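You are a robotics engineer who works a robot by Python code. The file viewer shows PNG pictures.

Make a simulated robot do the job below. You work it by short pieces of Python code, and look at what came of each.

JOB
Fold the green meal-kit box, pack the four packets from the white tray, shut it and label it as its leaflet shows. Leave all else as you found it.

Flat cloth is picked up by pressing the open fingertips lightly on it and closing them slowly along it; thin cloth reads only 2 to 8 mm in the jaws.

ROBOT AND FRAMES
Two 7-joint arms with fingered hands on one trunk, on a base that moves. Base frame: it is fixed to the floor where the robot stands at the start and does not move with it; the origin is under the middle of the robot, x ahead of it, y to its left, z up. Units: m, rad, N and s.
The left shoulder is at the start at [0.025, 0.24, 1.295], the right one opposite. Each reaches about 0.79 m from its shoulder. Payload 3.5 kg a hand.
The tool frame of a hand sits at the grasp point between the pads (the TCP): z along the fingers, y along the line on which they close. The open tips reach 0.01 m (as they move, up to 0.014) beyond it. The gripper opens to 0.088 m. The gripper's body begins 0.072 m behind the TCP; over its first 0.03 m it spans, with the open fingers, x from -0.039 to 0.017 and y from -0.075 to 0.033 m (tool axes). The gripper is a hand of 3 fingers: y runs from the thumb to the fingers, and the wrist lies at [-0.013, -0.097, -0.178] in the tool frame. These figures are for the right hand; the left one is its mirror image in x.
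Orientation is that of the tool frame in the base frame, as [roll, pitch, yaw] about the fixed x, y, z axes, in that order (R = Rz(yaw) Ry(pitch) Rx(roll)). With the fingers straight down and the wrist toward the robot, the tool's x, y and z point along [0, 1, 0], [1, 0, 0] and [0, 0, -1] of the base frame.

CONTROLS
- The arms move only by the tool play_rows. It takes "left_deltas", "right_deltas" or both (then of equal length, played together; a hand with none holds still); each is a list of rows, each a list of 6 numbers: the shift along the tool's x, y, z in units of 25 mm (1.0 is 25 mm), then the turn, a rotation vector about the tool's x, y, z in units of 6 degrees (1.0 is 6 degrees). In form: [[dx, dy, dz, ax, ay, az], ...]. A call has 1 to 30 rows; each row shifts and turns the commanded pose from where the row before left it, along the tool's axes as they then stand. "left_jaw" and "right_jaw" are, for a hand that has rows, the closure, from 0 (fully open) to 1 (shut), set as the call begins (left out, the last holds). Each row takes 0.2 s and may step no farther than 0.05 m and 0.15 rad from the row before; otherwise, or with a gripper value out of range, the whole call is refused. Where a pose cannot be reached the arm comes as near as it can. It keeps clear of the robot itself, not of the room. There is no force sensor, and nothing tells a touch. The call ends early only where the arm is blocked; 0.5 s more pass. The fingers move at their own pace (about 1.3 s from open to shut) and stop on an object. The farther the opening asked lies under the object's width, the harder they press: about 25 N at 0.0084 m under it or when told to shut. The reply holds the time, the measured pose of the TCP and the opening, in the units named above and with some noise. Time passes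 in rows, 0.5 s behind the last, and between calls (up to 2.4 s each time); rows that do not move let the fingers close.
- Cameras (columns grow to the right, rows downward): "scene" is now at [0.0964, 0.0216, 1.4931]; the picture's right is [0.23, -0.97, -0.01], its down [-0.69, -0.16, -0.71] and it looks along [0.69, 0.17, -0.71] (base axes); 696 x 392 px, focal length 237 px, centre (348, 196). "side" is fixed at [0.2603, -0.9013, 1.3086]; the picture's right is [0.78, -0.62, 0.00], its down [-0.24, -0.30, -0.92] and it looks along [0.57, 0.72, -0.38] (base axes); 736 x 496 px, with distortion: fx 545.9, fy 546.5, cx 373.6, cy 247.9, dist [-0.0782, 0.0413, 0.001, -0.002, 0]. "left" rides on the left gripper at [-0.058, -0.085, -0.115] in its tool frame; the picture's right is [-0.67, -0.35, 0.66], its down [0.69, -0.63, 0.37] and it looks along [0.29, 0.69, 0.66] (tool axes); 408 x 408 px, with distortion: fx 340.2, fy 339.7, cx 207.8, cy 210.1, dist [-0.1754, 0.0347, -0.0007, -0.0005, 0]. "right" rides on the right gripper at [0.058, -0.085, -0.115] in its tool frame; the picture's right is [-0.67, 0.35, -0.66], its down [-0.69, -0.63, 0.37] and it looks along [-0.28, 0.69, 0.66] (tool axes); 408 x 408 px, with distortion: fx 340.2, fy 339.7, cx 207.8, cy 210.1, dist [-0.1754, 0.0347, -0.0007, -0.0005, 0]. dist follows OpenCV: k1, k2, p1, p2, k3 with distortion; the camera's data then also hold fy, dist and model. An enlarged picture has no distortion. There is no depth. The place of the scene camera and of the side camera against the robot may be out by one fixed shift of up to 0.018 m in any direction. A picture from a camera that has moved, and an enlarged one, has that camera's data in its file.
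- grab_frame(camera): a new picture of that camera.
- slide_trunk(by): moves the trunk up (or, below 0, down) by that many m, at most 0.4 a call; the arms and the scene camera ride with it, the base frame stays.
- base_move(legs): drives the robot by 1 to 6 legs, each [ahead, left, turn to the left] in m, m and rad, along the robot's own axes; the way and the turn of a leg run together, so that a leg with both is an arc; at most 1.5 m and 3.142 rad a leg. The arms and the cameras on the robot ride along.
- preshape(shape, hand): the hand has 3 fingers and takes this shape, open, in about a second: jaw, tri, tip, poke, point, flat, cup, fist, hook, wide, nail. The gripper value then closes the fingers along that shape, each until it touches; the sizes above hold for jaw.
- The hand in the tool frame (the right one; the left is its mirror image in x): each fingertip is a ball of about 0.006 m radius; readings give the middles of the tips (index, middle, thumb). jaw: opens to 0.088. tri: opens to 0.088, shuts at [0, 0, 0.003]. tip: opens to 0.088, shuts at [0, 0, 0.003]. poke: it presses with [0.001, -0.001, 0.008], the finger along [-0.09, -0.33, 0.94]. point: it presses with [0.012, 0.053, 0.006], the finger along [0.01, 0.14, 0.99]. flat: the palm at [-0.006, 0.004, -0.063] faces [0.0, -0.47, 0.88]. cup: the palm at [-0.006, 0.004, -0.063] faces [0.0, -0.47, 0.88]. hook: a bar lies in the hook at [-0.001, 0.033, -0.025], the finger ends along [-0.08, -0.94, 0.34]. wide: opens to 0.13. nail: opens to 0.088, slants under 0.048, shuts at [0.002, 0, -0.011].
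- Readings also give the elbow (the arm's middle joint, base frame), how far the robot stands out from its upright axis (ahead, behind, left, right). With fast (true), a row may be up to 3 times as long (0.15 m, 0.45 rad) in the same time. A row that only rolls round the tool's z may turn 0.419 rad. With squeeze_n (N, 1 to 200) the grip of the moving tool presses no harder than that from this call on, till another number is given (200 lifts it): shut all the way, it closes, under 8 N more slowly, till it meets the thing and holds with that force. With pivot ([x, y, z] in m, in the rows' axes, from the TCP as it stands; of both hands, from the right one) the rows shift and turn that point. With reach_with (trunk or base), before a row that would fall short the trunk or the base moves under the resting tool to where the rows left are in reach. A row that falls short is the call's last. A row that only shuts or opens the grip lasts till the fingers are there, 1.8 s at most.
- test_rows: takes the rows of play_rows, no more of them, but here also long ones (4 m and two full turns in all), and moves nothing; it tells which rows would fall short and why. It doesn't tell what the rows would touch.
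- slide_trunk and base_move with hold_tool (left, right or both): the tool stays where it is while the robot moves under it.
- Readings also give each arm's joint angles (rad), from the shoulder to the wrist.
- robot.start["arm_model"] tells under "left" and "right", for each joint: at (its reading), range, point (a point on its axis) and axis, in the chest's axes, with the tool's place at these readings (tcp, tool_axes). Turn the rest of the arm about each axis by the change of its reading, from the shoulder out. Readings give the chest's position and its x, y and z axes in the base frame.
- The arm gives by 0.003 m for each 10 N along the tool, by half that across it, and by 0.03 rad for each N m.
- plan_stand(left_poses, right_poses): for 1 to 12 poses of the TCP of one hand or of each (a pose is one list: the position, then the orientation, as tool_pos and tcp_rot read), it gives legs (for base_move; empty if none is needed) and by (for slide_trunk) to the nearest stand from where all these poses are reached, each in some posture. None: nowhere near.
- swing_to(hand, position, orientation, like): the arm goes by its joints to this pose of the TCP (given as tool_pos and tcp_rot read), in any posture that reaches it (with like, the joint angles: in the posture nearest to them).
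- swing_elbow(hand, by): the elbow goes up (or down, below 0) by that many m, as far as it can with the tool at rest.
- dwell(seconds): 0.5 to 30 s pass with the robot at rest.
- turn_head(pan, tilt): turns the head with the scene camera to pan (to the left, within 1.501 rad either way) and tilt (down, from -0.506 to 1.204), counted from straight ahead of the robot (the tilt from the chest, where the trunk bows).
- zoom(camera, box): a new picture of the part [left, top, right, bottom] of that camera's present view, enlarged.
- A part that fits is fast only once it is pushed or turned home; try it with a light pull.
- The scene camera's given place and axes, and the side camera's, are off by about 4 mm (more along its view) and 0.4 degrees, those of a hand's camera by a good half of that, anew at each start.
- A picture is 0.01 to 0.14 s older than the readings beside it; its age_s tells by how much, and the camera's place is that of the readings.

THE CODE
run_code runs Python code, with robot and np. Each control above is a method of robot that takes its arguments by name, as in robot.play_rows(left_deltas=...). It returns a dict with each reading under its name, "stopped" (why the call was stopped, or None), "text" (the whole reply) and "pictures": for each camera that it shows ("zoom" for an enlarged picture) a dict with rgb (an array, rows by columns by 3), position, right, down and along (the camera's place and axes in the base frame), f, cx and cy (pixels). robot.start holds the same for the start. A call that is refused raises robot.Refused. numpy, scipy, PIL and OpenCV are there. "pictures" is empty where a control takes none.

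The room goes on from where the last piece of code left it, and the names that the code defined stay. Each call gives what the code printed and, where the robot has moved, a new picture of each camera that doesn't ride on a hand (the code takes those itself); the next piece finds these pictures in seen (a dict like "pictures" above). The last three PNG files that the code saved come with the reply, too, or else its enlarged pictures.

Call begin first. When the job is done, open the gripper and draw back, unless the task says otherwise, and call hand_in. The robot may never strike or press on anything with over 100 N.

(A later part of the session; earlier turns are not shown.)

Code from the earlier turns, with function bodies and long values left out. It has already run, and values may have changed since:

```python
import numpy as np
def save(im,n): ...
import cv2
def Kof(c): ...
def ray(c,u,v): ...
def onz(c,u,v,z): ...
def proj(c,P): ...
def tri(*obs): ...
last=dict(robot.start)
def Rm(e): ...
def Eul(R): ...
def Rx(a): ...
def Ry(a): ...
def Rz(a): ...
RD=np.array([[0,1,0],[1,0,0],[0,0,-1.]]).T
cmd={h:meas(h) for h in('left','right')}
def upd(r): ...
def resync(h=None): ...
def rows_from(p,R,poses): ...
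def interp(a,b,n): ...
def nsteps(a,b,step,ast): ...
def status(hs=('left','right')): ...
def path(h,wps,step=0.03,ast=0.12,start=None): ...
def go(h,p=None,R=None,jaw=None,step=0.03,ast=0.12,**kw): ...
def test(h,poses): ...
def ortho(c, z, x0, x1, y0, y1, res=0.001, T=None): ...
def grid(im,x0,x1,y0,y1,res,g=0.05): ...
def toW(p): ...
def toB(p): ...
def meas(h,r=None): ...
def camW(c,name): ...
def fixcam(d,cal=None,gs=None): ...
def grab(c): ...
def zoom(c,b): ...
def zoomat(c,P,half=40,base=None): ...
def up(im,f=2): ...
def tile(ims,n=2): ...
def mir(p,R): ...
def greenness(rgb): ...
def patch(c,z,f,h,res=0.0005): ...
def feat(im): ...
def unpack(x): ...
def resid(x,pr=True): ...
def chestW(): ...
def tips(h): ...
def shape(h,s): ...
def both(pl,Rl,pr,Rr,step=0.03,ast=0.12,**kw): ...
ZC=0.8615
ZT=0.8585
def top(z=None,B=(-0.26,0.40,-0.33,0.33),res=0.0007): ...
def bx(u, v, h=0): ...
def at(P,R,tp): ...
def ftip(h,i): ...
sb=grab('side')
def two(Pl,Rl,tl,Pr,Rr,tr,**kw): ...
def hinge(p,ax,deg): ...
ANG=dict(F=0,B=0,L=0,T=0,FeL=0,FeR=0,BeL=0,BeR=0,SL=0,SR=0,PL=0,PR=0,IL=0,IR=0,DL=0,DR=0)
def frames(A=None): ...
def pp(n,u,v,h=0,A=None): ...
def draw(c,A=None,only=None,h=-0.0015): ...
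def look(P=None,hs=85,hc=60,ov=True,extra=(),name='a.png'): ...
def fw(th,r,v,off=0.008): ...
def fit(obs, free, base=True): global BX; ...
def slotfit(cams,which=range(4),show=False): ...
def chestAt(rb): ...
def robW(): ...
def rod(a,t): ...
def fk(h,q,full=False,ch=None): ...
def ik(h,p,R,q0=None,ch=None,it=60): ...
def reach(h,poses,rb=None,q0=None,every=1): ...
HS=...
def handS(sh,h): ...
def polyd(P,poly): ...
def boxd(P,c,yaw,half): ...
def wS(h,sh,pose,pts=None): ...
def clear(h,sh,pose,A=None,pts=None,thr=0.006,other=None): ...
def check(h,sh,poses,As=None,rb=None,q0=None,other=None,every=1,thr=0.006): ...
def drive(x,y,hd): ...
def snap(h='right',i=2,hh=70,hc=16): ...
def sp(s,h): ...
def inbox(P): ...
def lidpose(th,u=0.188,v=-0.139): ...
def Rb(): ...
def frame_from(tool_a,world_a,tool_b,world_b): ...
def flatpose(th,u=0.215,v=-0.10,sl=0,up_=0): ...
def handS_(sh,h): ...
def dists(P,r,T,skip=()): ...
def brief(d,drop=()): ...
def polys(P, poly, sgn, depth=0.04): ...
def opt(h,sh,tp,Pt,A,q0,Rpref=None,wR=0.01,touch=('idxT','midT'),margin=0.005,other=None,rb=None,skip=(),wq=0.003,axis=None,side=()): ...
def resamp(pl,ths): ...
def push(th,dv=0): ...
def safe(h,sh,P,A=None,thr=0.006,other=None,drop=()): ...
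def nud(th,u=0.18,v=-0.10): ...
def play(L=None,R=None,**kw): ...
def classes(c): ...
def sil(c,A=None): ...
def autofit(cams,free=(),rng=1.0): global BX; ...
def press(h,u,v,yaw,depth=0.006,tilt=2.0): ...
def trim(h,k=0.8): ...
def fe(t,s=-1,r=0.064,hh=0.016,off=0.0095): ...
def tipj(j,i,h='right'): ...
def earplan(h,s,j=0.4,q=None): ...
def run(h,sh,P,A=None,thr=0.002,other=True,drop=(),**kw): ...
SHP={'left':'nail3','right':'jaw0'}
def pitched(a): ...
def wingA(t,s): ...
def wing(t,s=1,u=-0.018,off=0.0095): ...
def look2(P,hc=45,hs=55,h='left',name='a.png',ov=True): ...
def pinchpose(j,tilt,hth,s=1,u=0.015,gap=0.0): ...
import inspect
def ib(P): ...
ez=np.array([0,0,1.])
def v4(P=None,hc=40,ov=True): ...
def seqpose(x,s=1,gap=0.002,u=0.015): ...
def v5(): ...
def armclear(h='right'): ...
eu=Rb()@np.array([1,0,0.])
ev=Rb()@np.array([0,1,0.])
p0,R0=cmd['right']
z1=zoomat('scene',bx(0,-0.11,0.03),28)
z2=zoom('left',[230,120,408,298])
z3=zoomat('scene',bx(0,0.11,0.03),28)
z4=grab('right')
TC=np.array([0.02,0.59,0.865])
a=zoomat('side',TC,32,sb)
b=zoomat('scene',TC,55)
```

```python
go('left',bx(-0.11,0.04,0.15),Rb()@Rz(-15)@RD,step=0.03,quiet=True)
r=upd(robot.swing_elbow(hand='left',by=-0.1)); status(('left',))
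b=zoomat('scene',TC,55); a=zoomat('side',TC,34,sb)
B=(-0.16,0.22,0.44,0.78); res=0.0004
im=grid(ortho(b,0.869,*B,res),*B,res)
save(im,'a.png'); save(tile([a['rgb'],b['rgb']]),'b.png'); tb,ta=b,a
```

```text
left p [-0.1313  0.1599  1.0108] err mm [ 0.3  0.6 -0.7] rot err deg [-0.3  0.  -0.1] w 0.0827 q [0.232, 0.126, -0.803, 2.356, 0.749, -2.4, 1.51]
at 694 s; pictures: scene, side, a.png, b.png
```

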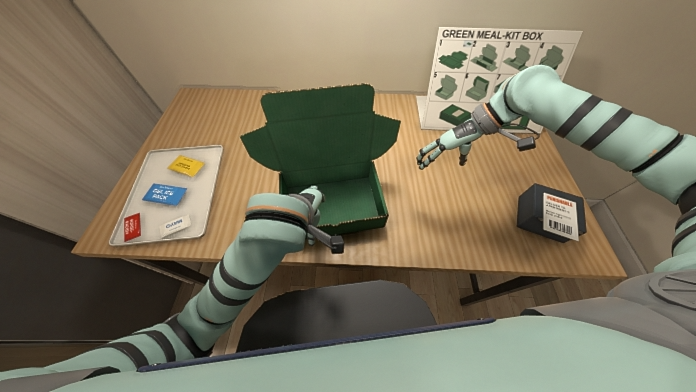

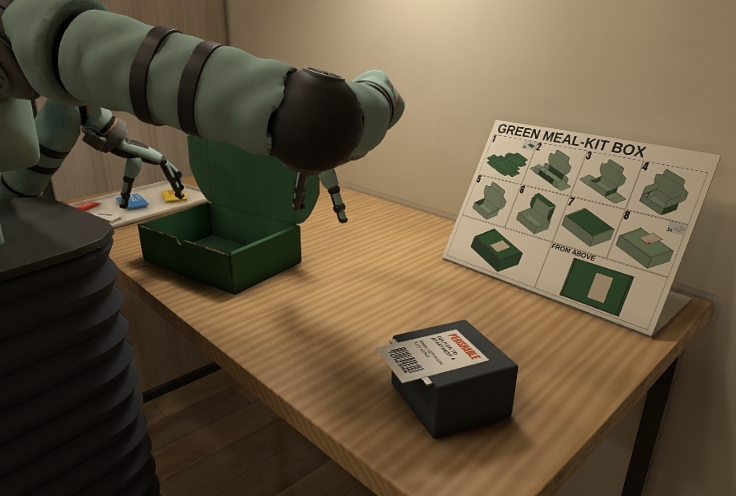

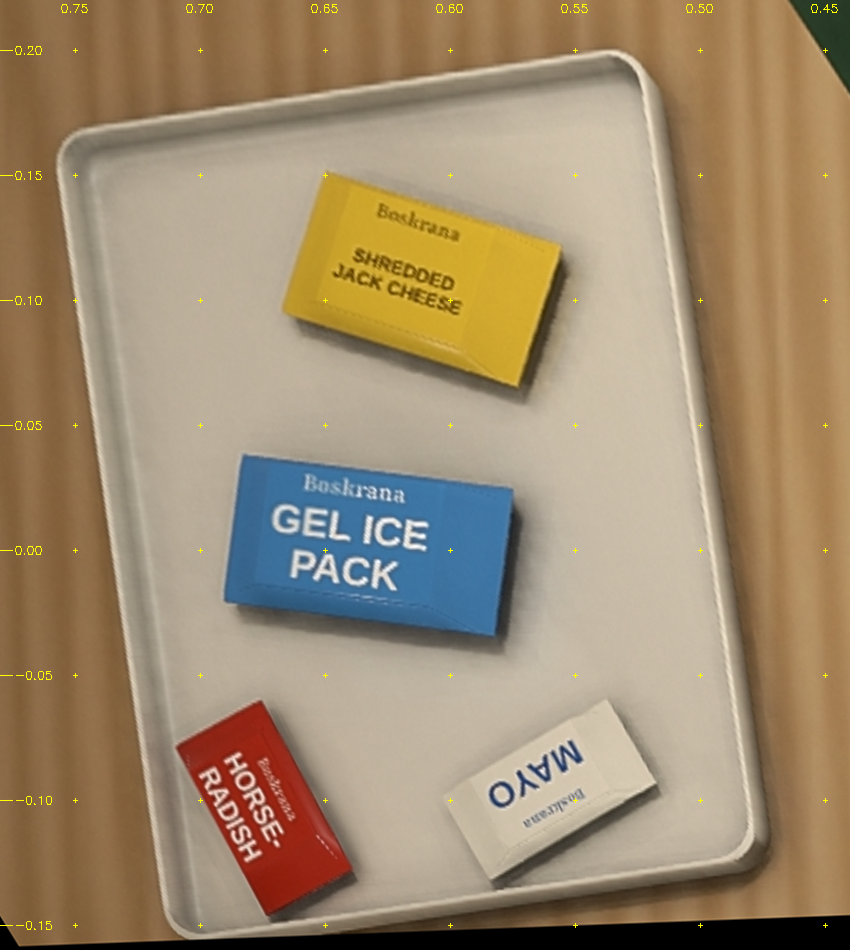

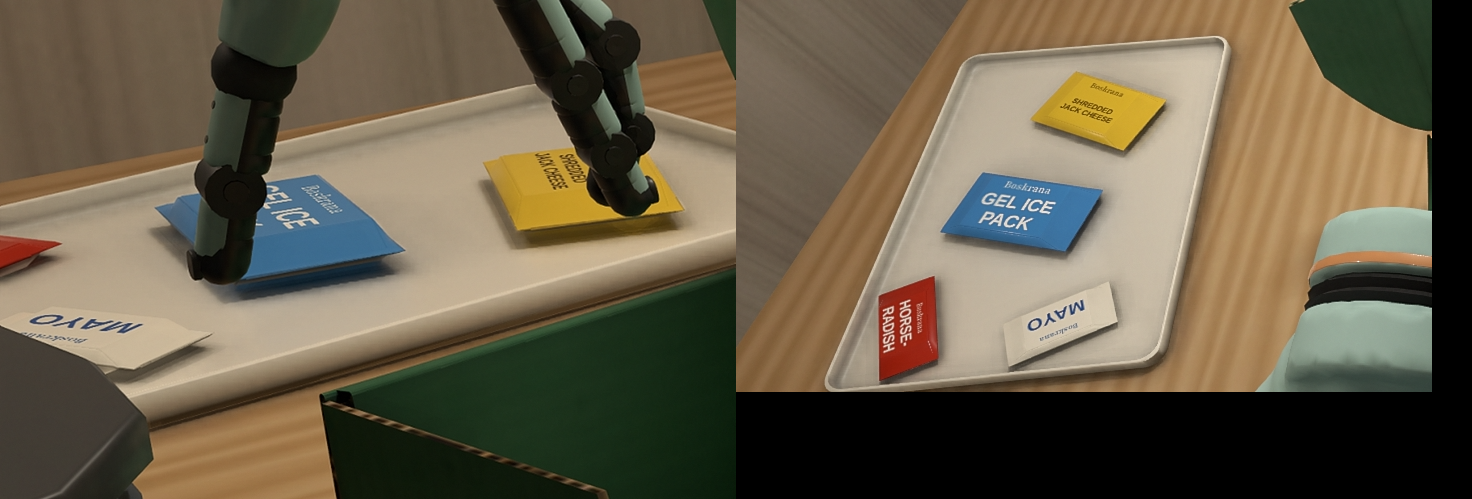

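```python
for nm,s_,c_ in [('y near-hi',(484,161),(296,119)),('y near-lo',(520,230),(389,151)),('y far-lo',(682,208),(430,99)),('b near-hi',(155,207),(205,233)),('b far-lo',(405,249),(367,190)),('m',(212,332),(374,282)),('r',(62,243),(198,277)),
    ('mayo O',(43,321),(297,326)),('mayo M',(128,328),(340,306)),('gel E',(293,220),(313,208))]:
    p,e=tri((ta,*s_),(tb,*c_)); print(nm,np.round(p,4),round(e,4))
cor={'yellow':[(339,72),(430,99),(389,151),(296,119)],'blue':[(247,173),(367,190),(332,252),(205,233)],'mayo':[(374,282),(381,322),(273,367),(267,323)],'red':[(198,277),(143,295),(144,380),(202,359)]}
for k,v in cor.items():
    P=np.array([onz(tb,*x,0.869) for x in v]); print(k,np.round(P.mean(0),4),[round(np.linalg.norm(P[i]-P[(i+1)%4]),4) for i in range(4)],[round(np.degrees(np.arctan2(*(P[(i+1)%4]-P[i])[1::-1])),1) for i in range(4)])
save(zoomat('side',[0.0,0.62,0.87],14,sb)['rgb'],'a.png')
```

```text
y near-hi [0.0949 0.6649 0.8695] 0.0002
y near-lo [0.0654 0.5714 0.8687] 0.0005
y far-lo [0.122  0.5556 0.8692] 0.0003
b near-hi [-0.0219  0.6879  0.87  ] 0.0003
b far-lo [0.0238 0.5735 0.8701] 0.0001
m [-0.0593  0.5373  0.867 ] 0.0
r [-0.0596  0.6774  0.8665] 0.0004
mayo O [-0.0997  0.5788  0.8701] 0.0001
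mayo M [-0.0813  0.5537  0.8693] 0.0005
gel E [-0.0027  0.6013  0.8809] 0.0008
yellow [0.1083 0.6105 0.869 ] [np.float64(0.0979), np.float64(0.0599), np.float64(0.0994), np.float64(0.0571)] [np.float64(-106.6), np.float64(165.3), np.float64(71.8), np.float64(-16.1)]
blue [0.0012 0.6312 0.869 ] [np.float64(0.1083), np.float64(0.0596), np.float64(0.1102), np.float64(0.0594)] [np.float64(-96.9), np.float64(175.2), np.float64(83.0), np.float64(-6.6)]
mayo [-0.096  0.56   0.869] [np.float64(0.0381), np.float64(0.0764), np.float64(0.0401), np.float64(0.0774)] [np.float64(-151.3), np.float64(120.5), np.float64(30.3), np.float64(-61.0)]
red [-0.1034  0.674   0.869 ] [np.float64(0.0386), np.float64(0.077), np.float64(0.0386), np.float64(0.0762)] [np.float64(116.1), np.float64(-151.5), np.float64(-62.8), np.float64(28.5)]
at 694 s; pictures: a.png
```

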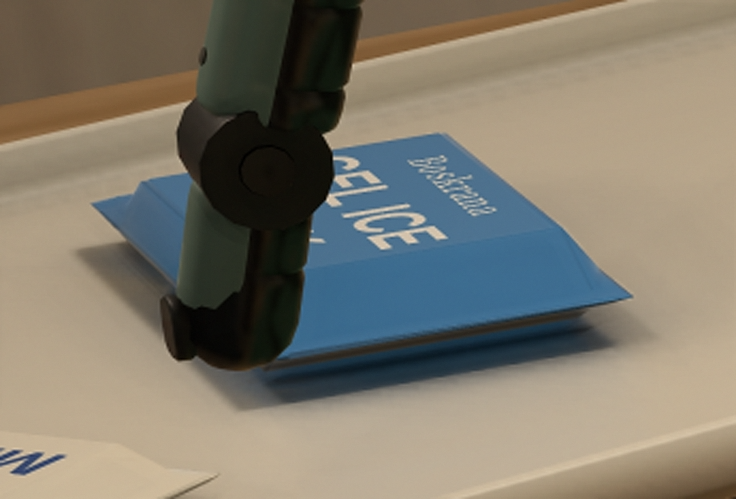

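```python
s=grab('scene')
for px in [(100,200),(0,280),(0,340),(165,340),(175,300)]: print(px,np.round(onz(s,*px,0.0),2),np.round(onz(s,*px,0.86),2))
print(np.round(onz(s,180,87,ZT),3),np.round(onz(s,72,254,ZT),3))
z=zoom('scene',[0,0,350,392]); save(z['rgb'],'a.png')
PK_={'yellow':((0.1083,0.610),-16.5,0.059),'blue':((0.001,0.6305),-6.5,0.0595),'mayo':((-0.0955,0.5615),29.5,0.039),'red':((-0.1025,0.6765),-63.3,0.039)}
for rb in [(-0.43,0.27,8),(-0.43,0.30,15)]:
    ch=chestAt(np.array(rb)); print(rb)
    q0=[0.4,0.4,-0.7,1.7,1.2,-1.6,0.6]
    for k,(c,yw,w) in PK_.items():
        q,e,pts=ik('left',np.r_[c,0.87],Rz(yw)@RD,q0,ch); print(k,np.round(q,1),round(e,4),np.round(pts[3],2))
    for u,v,yw in [(0.04,0.05,0),(-0.04,0.05,0),(0,0.06,-90),(0,-0.02,-90),(0.03,-0.07,-45),(-0.03,-0.07,-45)]:
        ps=(bx(u,v,0.012),Rb()@Rz(yw)@RD); q,e,pts=ik('left',*ps,q0,ch); print((u,v,yw),np.round(q,1),round(e,4),brief(clear('left',0.2,ps,None,pts,0.008),('-0','table')))
```

```text
(100, 200) [0.44 1.87 0.  ] [-0.02  0.82  0.86]
(0, 280) [-0.11  2.14  0.  ] [-0.25  0.93  0.86]
(0, 340) [-0.41  1.9   0.  ] [-0.37  0.83  0.86]
(165, 340) [-0.38  1.04  0.  ] [-0.36  0.48  0.86]
(175, 300) [-0.18  1.07  0.  ] [-0.28  0.49  0.86]
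[0.519 0.804 0.858] [-0.18   0.801  0.858]
(-0.43, 0.27, 8)
yellow [ 0.6  0.5 -0.5  1.   1.2 -1.   0. ] 0.0001 [-0.26  0.66  1.1 ]
blue [ 0.3  0.7 -0.4  1.6  0.9 -1.1  0.5] 0.0 [-0.38  0.7   1.07]
mayo [ 0.   0.5 -0.5  2.   0.4 -1.7  1.5] 0.0 [-0.44  0.65  1.02]
red [ 0.2  0.9 -0.3  1.5  1.9 -1.4 -0.9] 0.0002 [-0.42  0.75  1.11]
(0.04, 0.05, 0) [ 0.7 -0.2 -0.9  1.1  0.3 -1.6  1.7] 0.0 idx1-B:0 idx2-B:-2 idxT-B:-2 mid1-B:-7 mid2-B:-7 midT-B:-7 mid1-L:4
(-0.04, 0.05, 0) [ 0.4 -0.3 -1.   1.3  0.2 -1.8  1.8] 0.0 thb1-F:3 thb2-F:1 thbT-F:-3
(0, 0.06, -90) [ 0.7  0.  -0.9  1.2  1.3 -1.2 -0.3] 0.0002 
(0, -0.02, -90) [ 0.9 -0.2 -0.9  0.8  1.3 -1.  -0.4] 0.0001 
(0.03, -0.07, -45) [ 1.2 -0.4 -1.3  0.4  0.9 -0.7  0.8] 0.0561 mid1-B:5 mid2-B:4 midT-B:7
(-0.03, -0.07, -45) [ 0.9 -0.4 -1.1  0.8  0.5 -1.1  1. ] 0.0006 
(-0.43, 0.3, 15)
yellow [ 0.8  0.4 -0.6  0.9  1.1 -0.9 -0. ] 0.0002 [-0.26  0.66  1.11]
blue [ 0.4  0.6 -0.5  1.5  0.9 -1.1  0.5] 0.0 [-0.38  0.7   1.06]
mayo [ 0.1  0.4 -0.6  1.9  0.4 -1.7  1.5] 0.0002 [-0.44  0.64  1.01]
red [ 0.3  0.8 -0.4  1.4  1.9 -1.4 -0.8] 0.0 [-0.42  0.75  1.09]
(0.04, 0.05, 0) [ 1.  -0.4 -1.3  0.7  0.6 -1.4  1.8] 0.0185 idx1-B:0 idx2-B:-2 idxT-B:-2 mid1-B:-7 mid2-B:-7 midT-B:-7 mid1-L:4
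(-0.04, 0.05, 0) [ 0.6 -0.4 -1.2  1.1  0.3 -1.7  1.9] 0.0016 thb1-F:3 thb2-F:1 thbT-F:-3
(0, 0.06, -90) [ 0.9 -0.2 -1.   0.9  1.3 -1.1 -0.4] 0.0001 
(0, -0.02, -90) [ 1.2 -0.4 -1.3  0.2  1.9 -0.8 -0.8] 0.0892 fore-L:-3 fore-DL:-6
(0.03, -0.07, -45) [ 1.3 -0.4 -1.2  0.1  1.  -0.6  0.5] 0.2653 mid1-B:5 mid2-B:4 midT-B:7 fore-DL:-45
(-0.03, -0.07, -45) [ 1.2 -0.4 -1.6  0.7  0.9 -0.9  1.2] 0.1845
at 694 s; pictures: a.png
```

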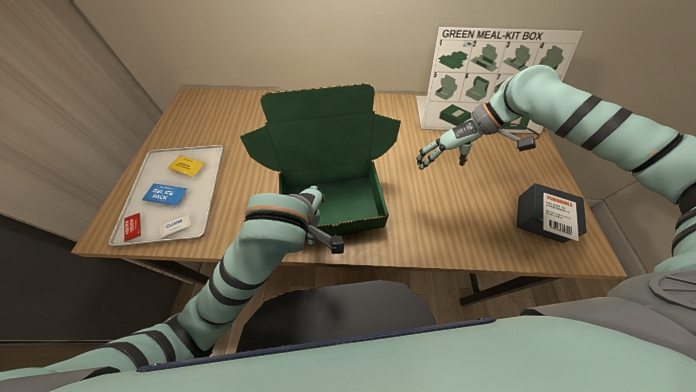

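```python
for rb in [(-0.41,0.17,6),(-0.40,0.19,3)]:
    ch=chestAt(np.array(rb)); print(rb)
    q0=[0.4,0.4,-0.7,1.7,1.2,-1.6,0.6]
    for k,(c,yw,w) in PK_.items():
        q,e,pts=ik('left',np.r_[c,0.87],Rz(yw)@RD,q0,ch); print(k,np.round(q,1),round(e,4),np.round(pts[3],2))
    for u,v,yw,h in [(0.008,0.048,-90,0.012),(0.008,-0.038,-90,0.012),(0.008,-0.038,-90,0.12),(0.008,0.048,-80,0.012),(0.008,-0.038,-80,0.012)]:
        ps=(bx(u,v,h),Rb()@Rz(yw)@RD); q,e,pts=ik('left',*ps,q0,ch); print((u,v,yw),np.round(q,1),round(e,4),brief(clear('left',0.2,ps,None,pts,0.015),('-0','table')))
print(HS['jaw0'],HS['nail3'])
```

```text
(-0.41, 0.17, 6)
yellow [ 0.6  0.7 -0.4  0.9  1.4 -1.  -0.3] 0.0001 [-0.26  0.59  1.11]
blue [ 0.2  0.9 -0.2  1.5  1.2 -0.9  0.1] 0.0 [-0.38  0.64  1.1 ]
mayo [-0.1  0.7 -0.3  2.   0.5 -1.4  1.4] 0.0 [-0.46  0.61  1.07]
red [ 0.1  1.  -0.2  1.2  2.2 -1.5 -1.1] 0.0 [-0.39  0.66  1.13]
(0.008, 0.048, -90) [ 0.6  0.3 -0.8  1.5  1.4 -1.3 -0.3] 0.0001 
(0.008, -0.038, -90) [ 0.7  0.1 -0.9  1.2  1.3 -1.2 -0.3] 0.0001 
(0.008, -0.038, -90) [ 0.8  0.1 -0.8  1.5  1.4 -1.5  0. ] 0.0001 
(0.008, 0.048, -80) [ 0.5  0.3 -0.8  1.5  1.2 -1.3 -0.1] 0.0 
(0.008, -0.038, -80) [ 0.7  0.1 -0.9  1.3  1.1 -1.2 -0.1] 0.0 
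(-0.4, 0.19, 3)
yellow [ 0.4  0.8 -0.3  1.1  1.3 -1.  -0.1] 0.0 [-0.26  0.63  1.1 ]
blue [ 0.   0.9 -0.2  1.6  1.1 -0.9  0.3] 0.0 [-0.38  0.66  1.1 ]
mayo [-0.2  0.7 -0.3  2.1  0.5 -1.4  1.4] 0.0 [-0.45  0.63  1.07]
red [-0.   1.  -0.1  1.3  2.2 -1.4 -1.1] 0.0 [-0.4   0.69  1.14]
(0.008, 0.048, -90) [ 0.5  0.3 -0.8  1.5  1.3 -1.3 -0.2] 0.0 
(0.008, -0.038, -90) [ 0.7  0.1 -0.9  1.3  1.2 -1.2 -0.2] 0.0001 
(0.008, -0.038, -90) [ 0.8  0.2 -0.8  1.5  1.4 -1.5  0.1] 0.0001 
(0.008, 0.048, -80) [ 0.5  0.3 -0.8  1.6  1.1 -1.3 -0. ] 0.0002 
(0.008, -0.038, -80) [ 0.6  0.1 -0.9  1.3  1.  -1.2  0. ] 0.0 
([(0.008, 0.025, -0.069), (0.007, 0.041, -0.034), (0.006, 0.046, -0.011), (0.005, 0.049, 0.002)], [(-0.012, 0.03, -0.067), (-0.011, 0.055, -0.034), (-0.01, 0.056, -0.009), (-0.009, 0.05, 0.003)], [(0.004, -0.026, -0.072), (0.002, -0.035, -0.042), (0, -0.044, -0.013), (0, -0.05, 0.001)]) ([(0.008, 0.025, -0.069), (0.004, 0.047, -0.04), (0.001, 0.046, -0.015), (0, 0.037, -0.002)], [(-0.012, 0.03, -0.067), (-0.01, 0.03, -0.026), (-0.008, 0.004, -0.025), (-0.007, -0.004, -0.041)], [(0.004, -0.026, -0.072), (0.002, -0.04, -0.047), (0, -0.0526, -0.014), (0, -0.037, -0.004)])
at 694 s; pictures: none, as the robot has not moved
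```

```python
go('right',cmd['right'][0]+[-0.03,-0.06,0.0],step=0.03,quiet=True)
drive(-0.402,0.19,3.0)
a=zoomat('side',bx(0,0,0.08),110,sb); b=zoomat('scene',bx(0,0,0.06),75)
autofit([a,b],free=('B',),rng=0.5)
tb2=zoomat('scene',TC,62)
im=grid(ortho(tb2,0.869,*B,res),*B,res)
def rect(k):
    c,yw,w=PK_[k]; L={'yellow':0.0985,'blue':0.109,'mayo':0.077,'red':0.0765}[k]
    return np.array([np.r_[c,0.869 if w>0.05 else 0.8665]+Rz(yw)@np.array([sx*w/2,sy*L/2,0]) for sx,sy in((1,1),(1,-1),(-1,-1),(-1,1))])
def drawpk(c,ks=None):
    im=np.ascontiguousarray(c['rgb']).astype(np.uint8).copy()
    for k in ks or PK_:
        P=rect(k); P=np.vstack([np.linspace(P[i],P[(i+1)%4],5) for i in range(4)])
        q=(P-c['position'])@np.array([c['right'],c['down'],c['along']]).T
        if (q[:,2]>0.02).all() and (np.hypot(q[:,0],q[:,1])<1.7*q[:,2]).all(): cv2.polylines(im,[(proj(c,P)*16).astype(np.int32)],True,(255,0,255),1,cv2.LINE_AA,4)
    return im
save(tile([draw(a),draw(b),drawpk(tb2)]),'a.png')
```

```text
robot [-0.3986  0.1895  3.6965]
BX [-0.015   0.1419 10.7985] {'B': 89.1} 2780
at 698 s; pictures: scene, side, a.png
```

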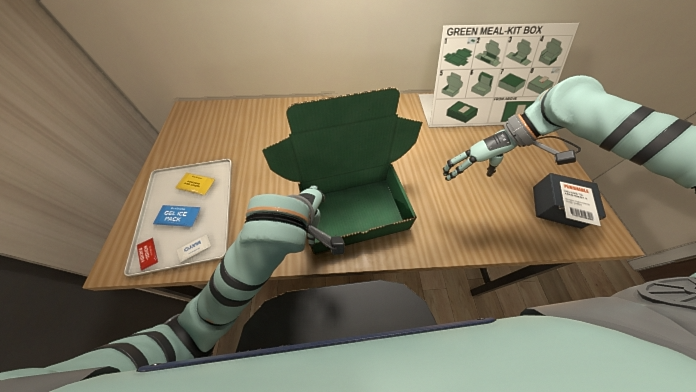

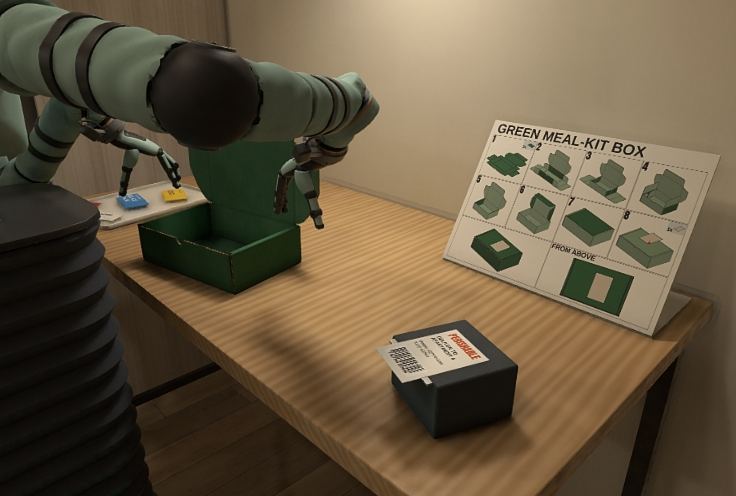

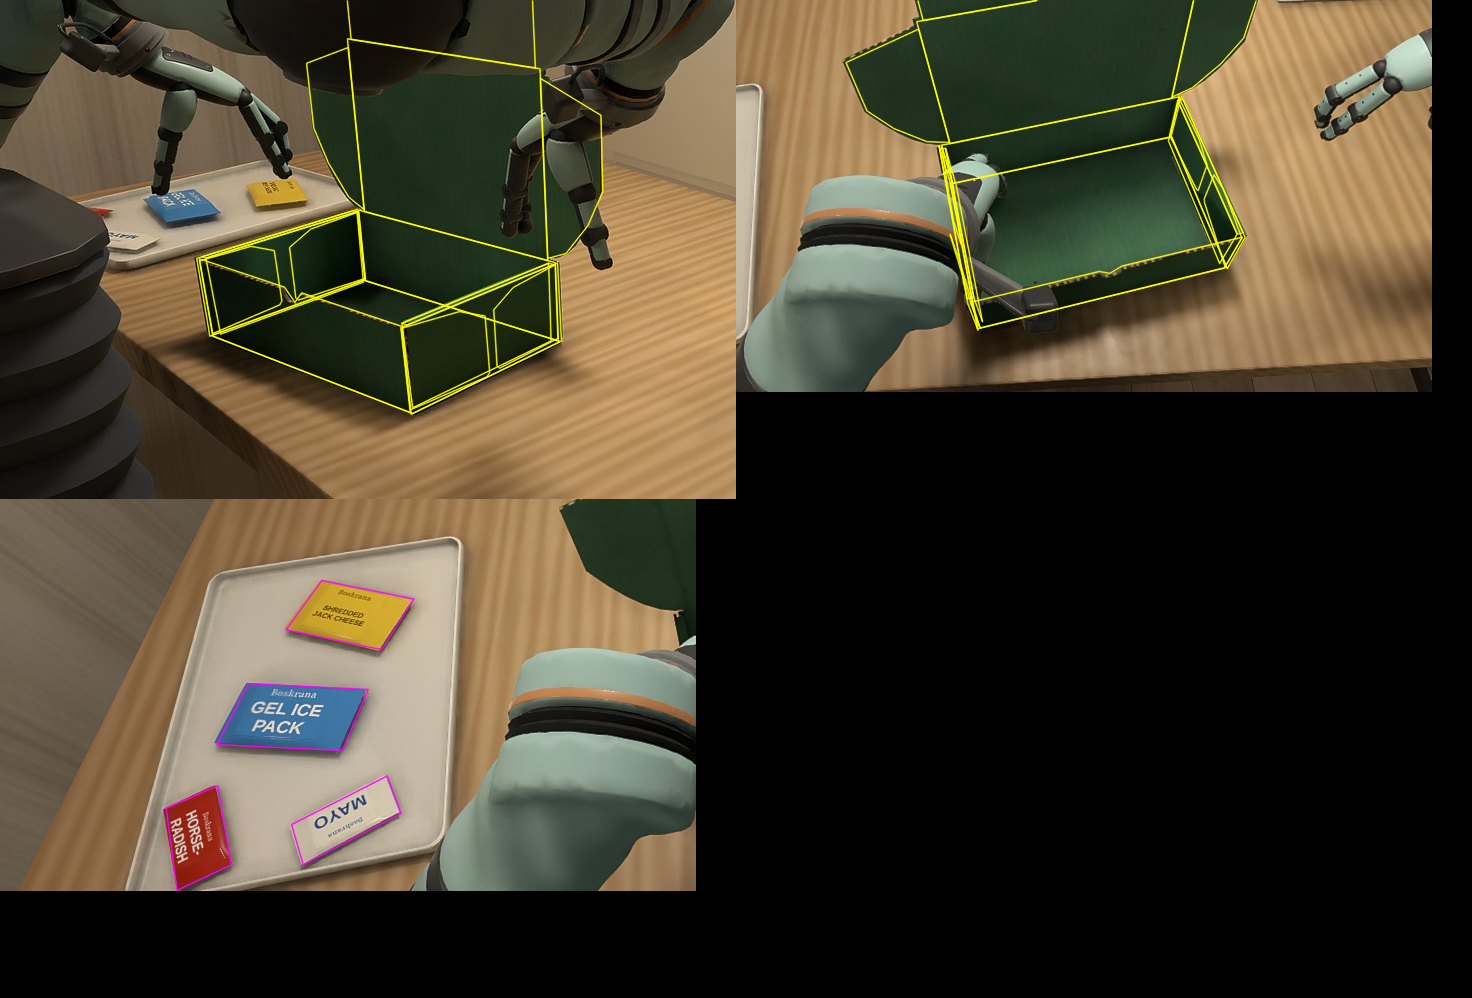

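```python
eu=Rb()@np.array([1,0,0.]); ev=Rb()@np.array([0,1,0.])
def gp(k,z,d=0.0):
    c,yw,w=PK_[k]; return (np.r_[c,z]+Rz(yw)@np.array([0,d,0]),Rz(yw)@Ry(-1.0)@RD)
g=gp('blue',0.872)
P=path('left',[(np.array([-0.08,0.42,1.0]),Rz(-6)@RD),(g[0]+0.08*ez,g[1])],step=0.035)
run('left','jaw0',P,quiet=True,lj=0.1); SHP['left']=0.1
go('left',g[0]+0.025*ez,step=0.015,quiet=True); trim('left',0.0)
status(('left',)); print(np.round(tips('left'),4))
def vpk(k,ks=None):
    c=np.r_[PK_[k][0],0.87]; gl=grab('left'); a=zoomat('side',c,22,sb); b=zoomat('scene',c,30)
    save(tile([up(drawpk(gl,ks),1.25),a['rgb'],b['rgb']]),'a.png'); return gl,a,b
_=vpk('blue')
```

```text
left p [0.0003 0.6294 0.8959] err mm [-0.7 -1.1 -1.1] rot err deg [-0.3  0.1 -0.1] w 0.0783 q [0.009, 0.792, -0.03, 1.674, 1.157, -1.112, 0.206]
[[ 0.0447  0.6188  0.8937]
 [ 0.0474  0.6329  0.8935]
 [-0.0463  0.6356  0.8932]]
at 702 s; pictures: scene, side, a.png
```

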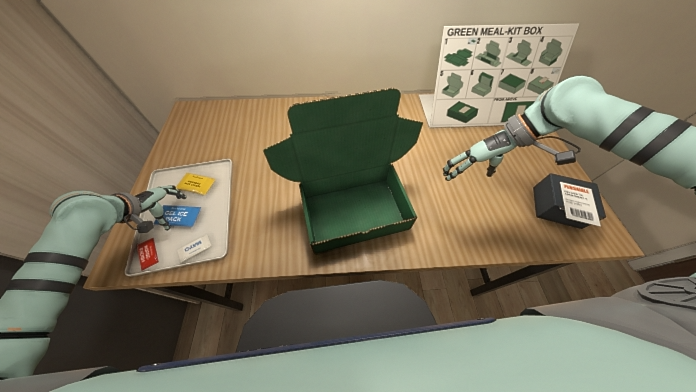

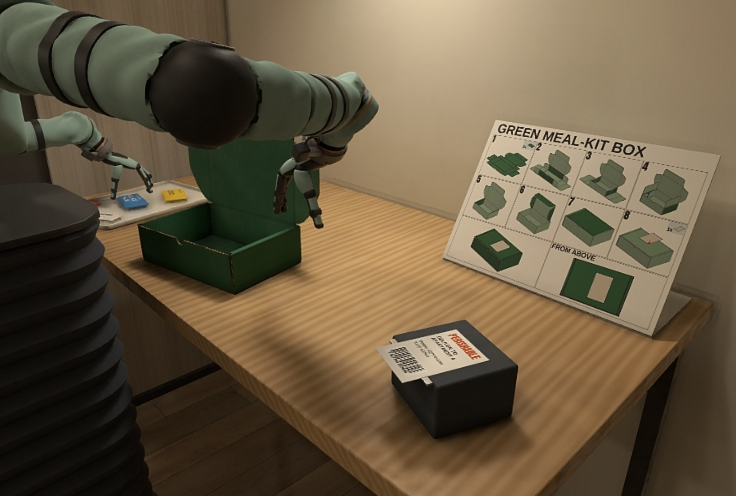

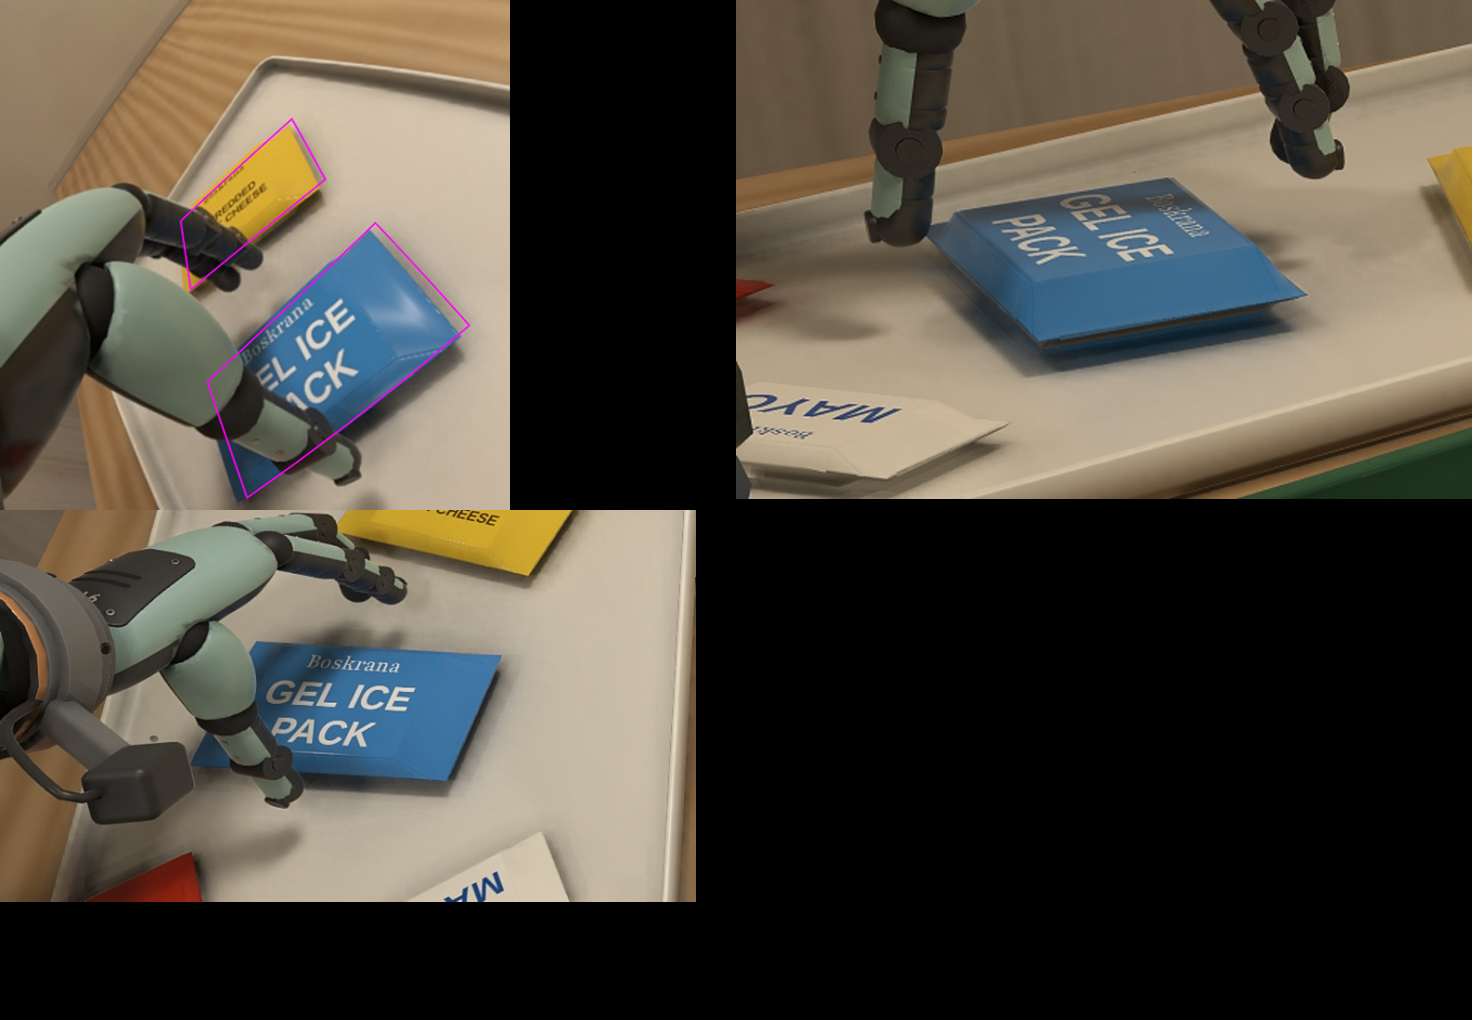

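```python
go('left',g[0]+[0.001,0.004,0.0005],step=0.006,quiet=True); status(('left',)); print(np.round(tips('left'),4))
go('left',jaw=0.55,squeeze_n=10,quiet=True); upd(robot.dwell(seconds=0.8)); print(last['left_width'],np.array(last['left_fingertips']))
go('left',cmd['left'][0]+0.025*ez,step=0.005,quiet=True); print(last['left_width'],np.array(last['left_fingertips']))
_=vpk('blue',['yellow'])
```

```text
left p [0.0013 0.6322 0.8729] err mm [-0.7 -2.3  0.4] rot err deg [-0.2 -0.   0. ] w 0.0783 q [0.017, 0.763, -0.047, 1.597, 1.14, -1.045, 0.131]
[[ 0.0457  0.6217  0.8708]
 [ 0.0484  0.6358  0.8706]
 [-0.0454  0.6383  0.8701]]
0.0538 [[-0.0054  0.0292  0.0035]
 [ 0.0089  0.0313  0.0035]
 [ 0.     -0.0367  0.0021]]
0.0524 [[-0.005   0.0307  0.0028]
 [ 0.0082  0.032   0.0037]
 [ 0.0007 -0.0367  0.0022]]
at 707 s; pictures: scene, side, a.png
```

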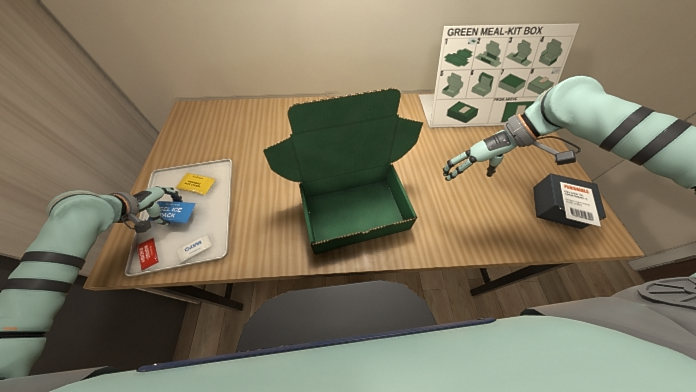

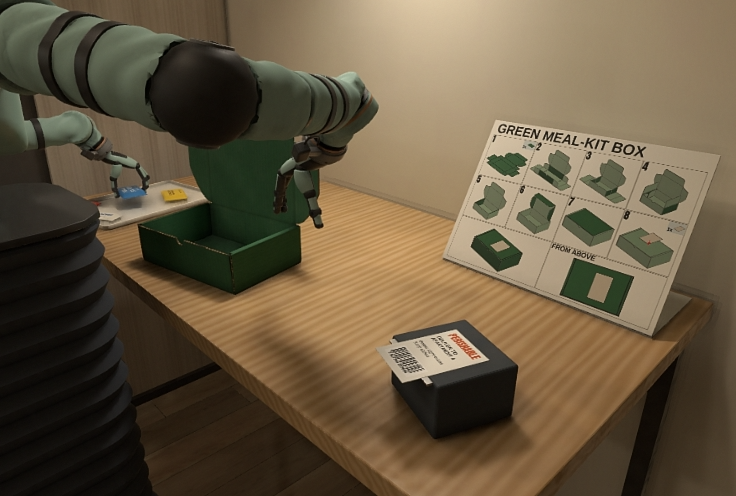

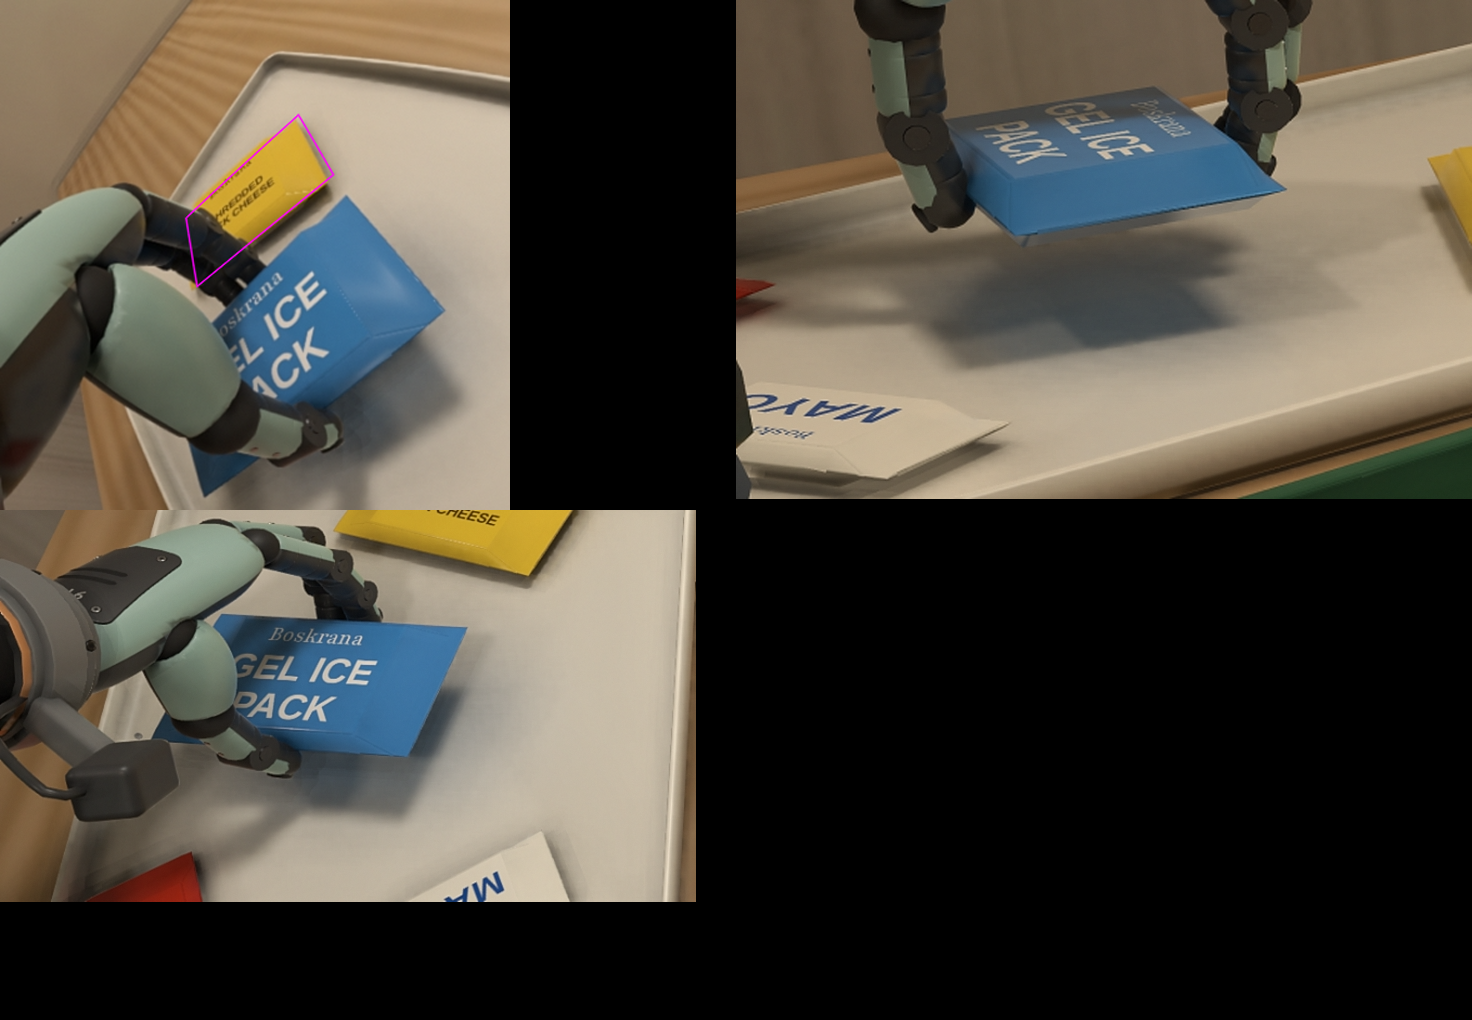

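```python
def carry(u,v,hh,jw,yaw=-88,zc=0.985):
    R=Rb()@Rz(yaw)@Ry(-1.0)@RD; p0=cmd['left'][0]
    P=path('left',[(np.r_[p0[:2],zc],None),(bx(-0.012,0.27,zc-ZC),R),(bx(u,v,zc-ZC),R)],step=0.02,ast=0.09)
    run('left',jw,P,quiet=True,thr=0.008); print('width',last['left_width'])
    P=path('left',[(bx(u,v,hh+0.012),R)],step=0.014)
    run('left',jw,P,quiet=True,thr=0.004,drop=('-0','table')); status(('left',))
carry(0.01,-0.04,0.0115,0.38)
def vbox(name='a.png'):
    b=zoomat('scene',bx(0,0,0.02),42); gl=grab('left'); gr=grab('right')
    save(tile([b['rgb'],up(gl['rgb'],1.2),up(gr['rgb'],1.2)]),name); return b,gl,gr
_=vbox()
```

```text
width 0.0512
left p [0.0036 0.104  0.8837] err mm [ 1.4 -0.5 -1.3] rot err deg [-0.2 -0.  -0. ] w 0.0511 q [0.747, 0.152, -0.96, 1.326, 1.244, -1.136, -0.119]
at 717 s; pictures: scene, side, a.png
```

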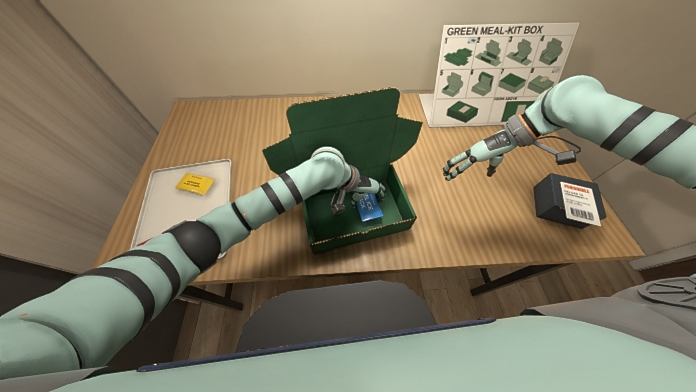

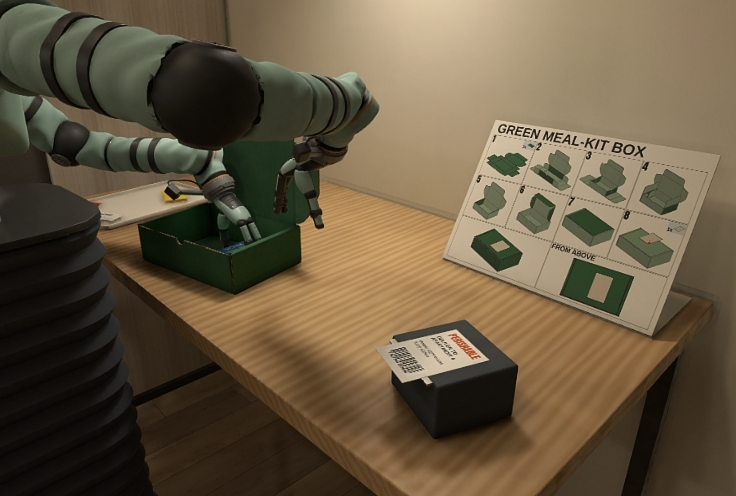

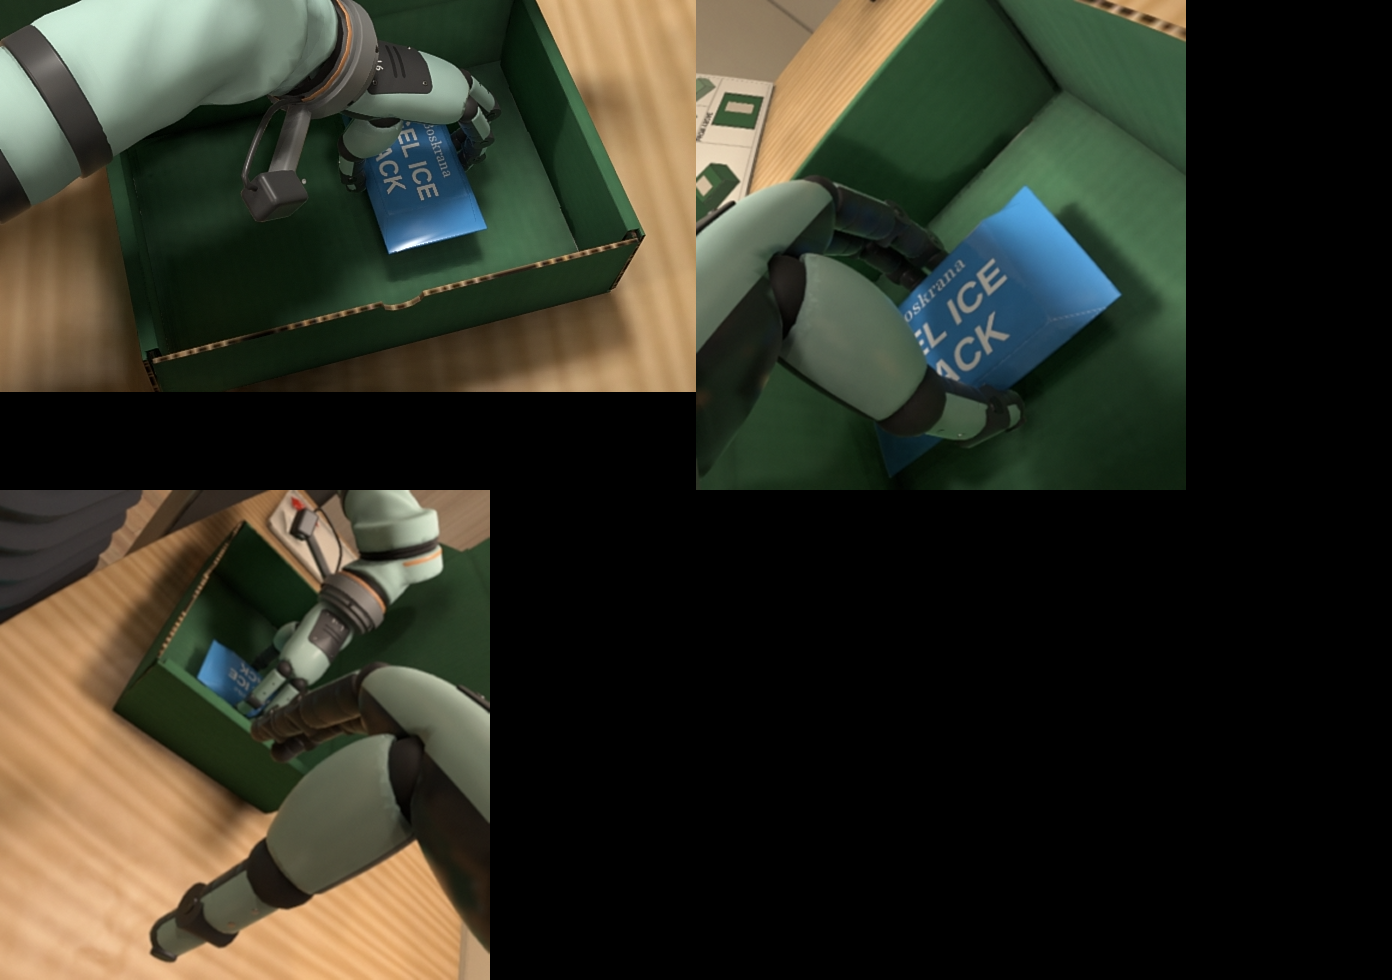

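```python
def setdown(u,v,hh,jo):
    go('left',bx(u,v,hh),step=0.004,quiet=True); go('left',jaw=jo,quiet=True); upd(robot.dwell(seconds=0.7))
    go('left',bx(u,v,0.125),step=0.02,quiet=True)
def approach(k,jo,z,d=0.003,dx=0.0):
    g=gp(k,z,d); g=(g[0]+Rz(PK_[k][1])@np.array([dx,0,0]),g[1])
    P=path('left',[(bx(-0.02,0.27,0.13),None),(g[0]+0.10*ez,g[1])],step=0.035)
    run('left',jo,P,quiet=True,lj=jo,thr=0.008); SHP['left']=jo
    go('left',g[0]+0.022*ez,step=0.015,quiet=True); status(('left',)); return g
setdown(0.01,-0.04,0.0108,0.2)
g=approach('yellow',0.1,0.872,d=0.003)
_=vpk('yellow',['yellow'])
```

```text
left p [0.1086 0.6132 0.8932] err mm [-0.5  0.4 -0.8] rot err deg [-0.3  0.1 -0.2] w 0.0789 q [0.463, 0.873, -0.445, 1.22, 1.421, -0.918, -0.073]
at 728 s; pictures: scene, side, a.png
```

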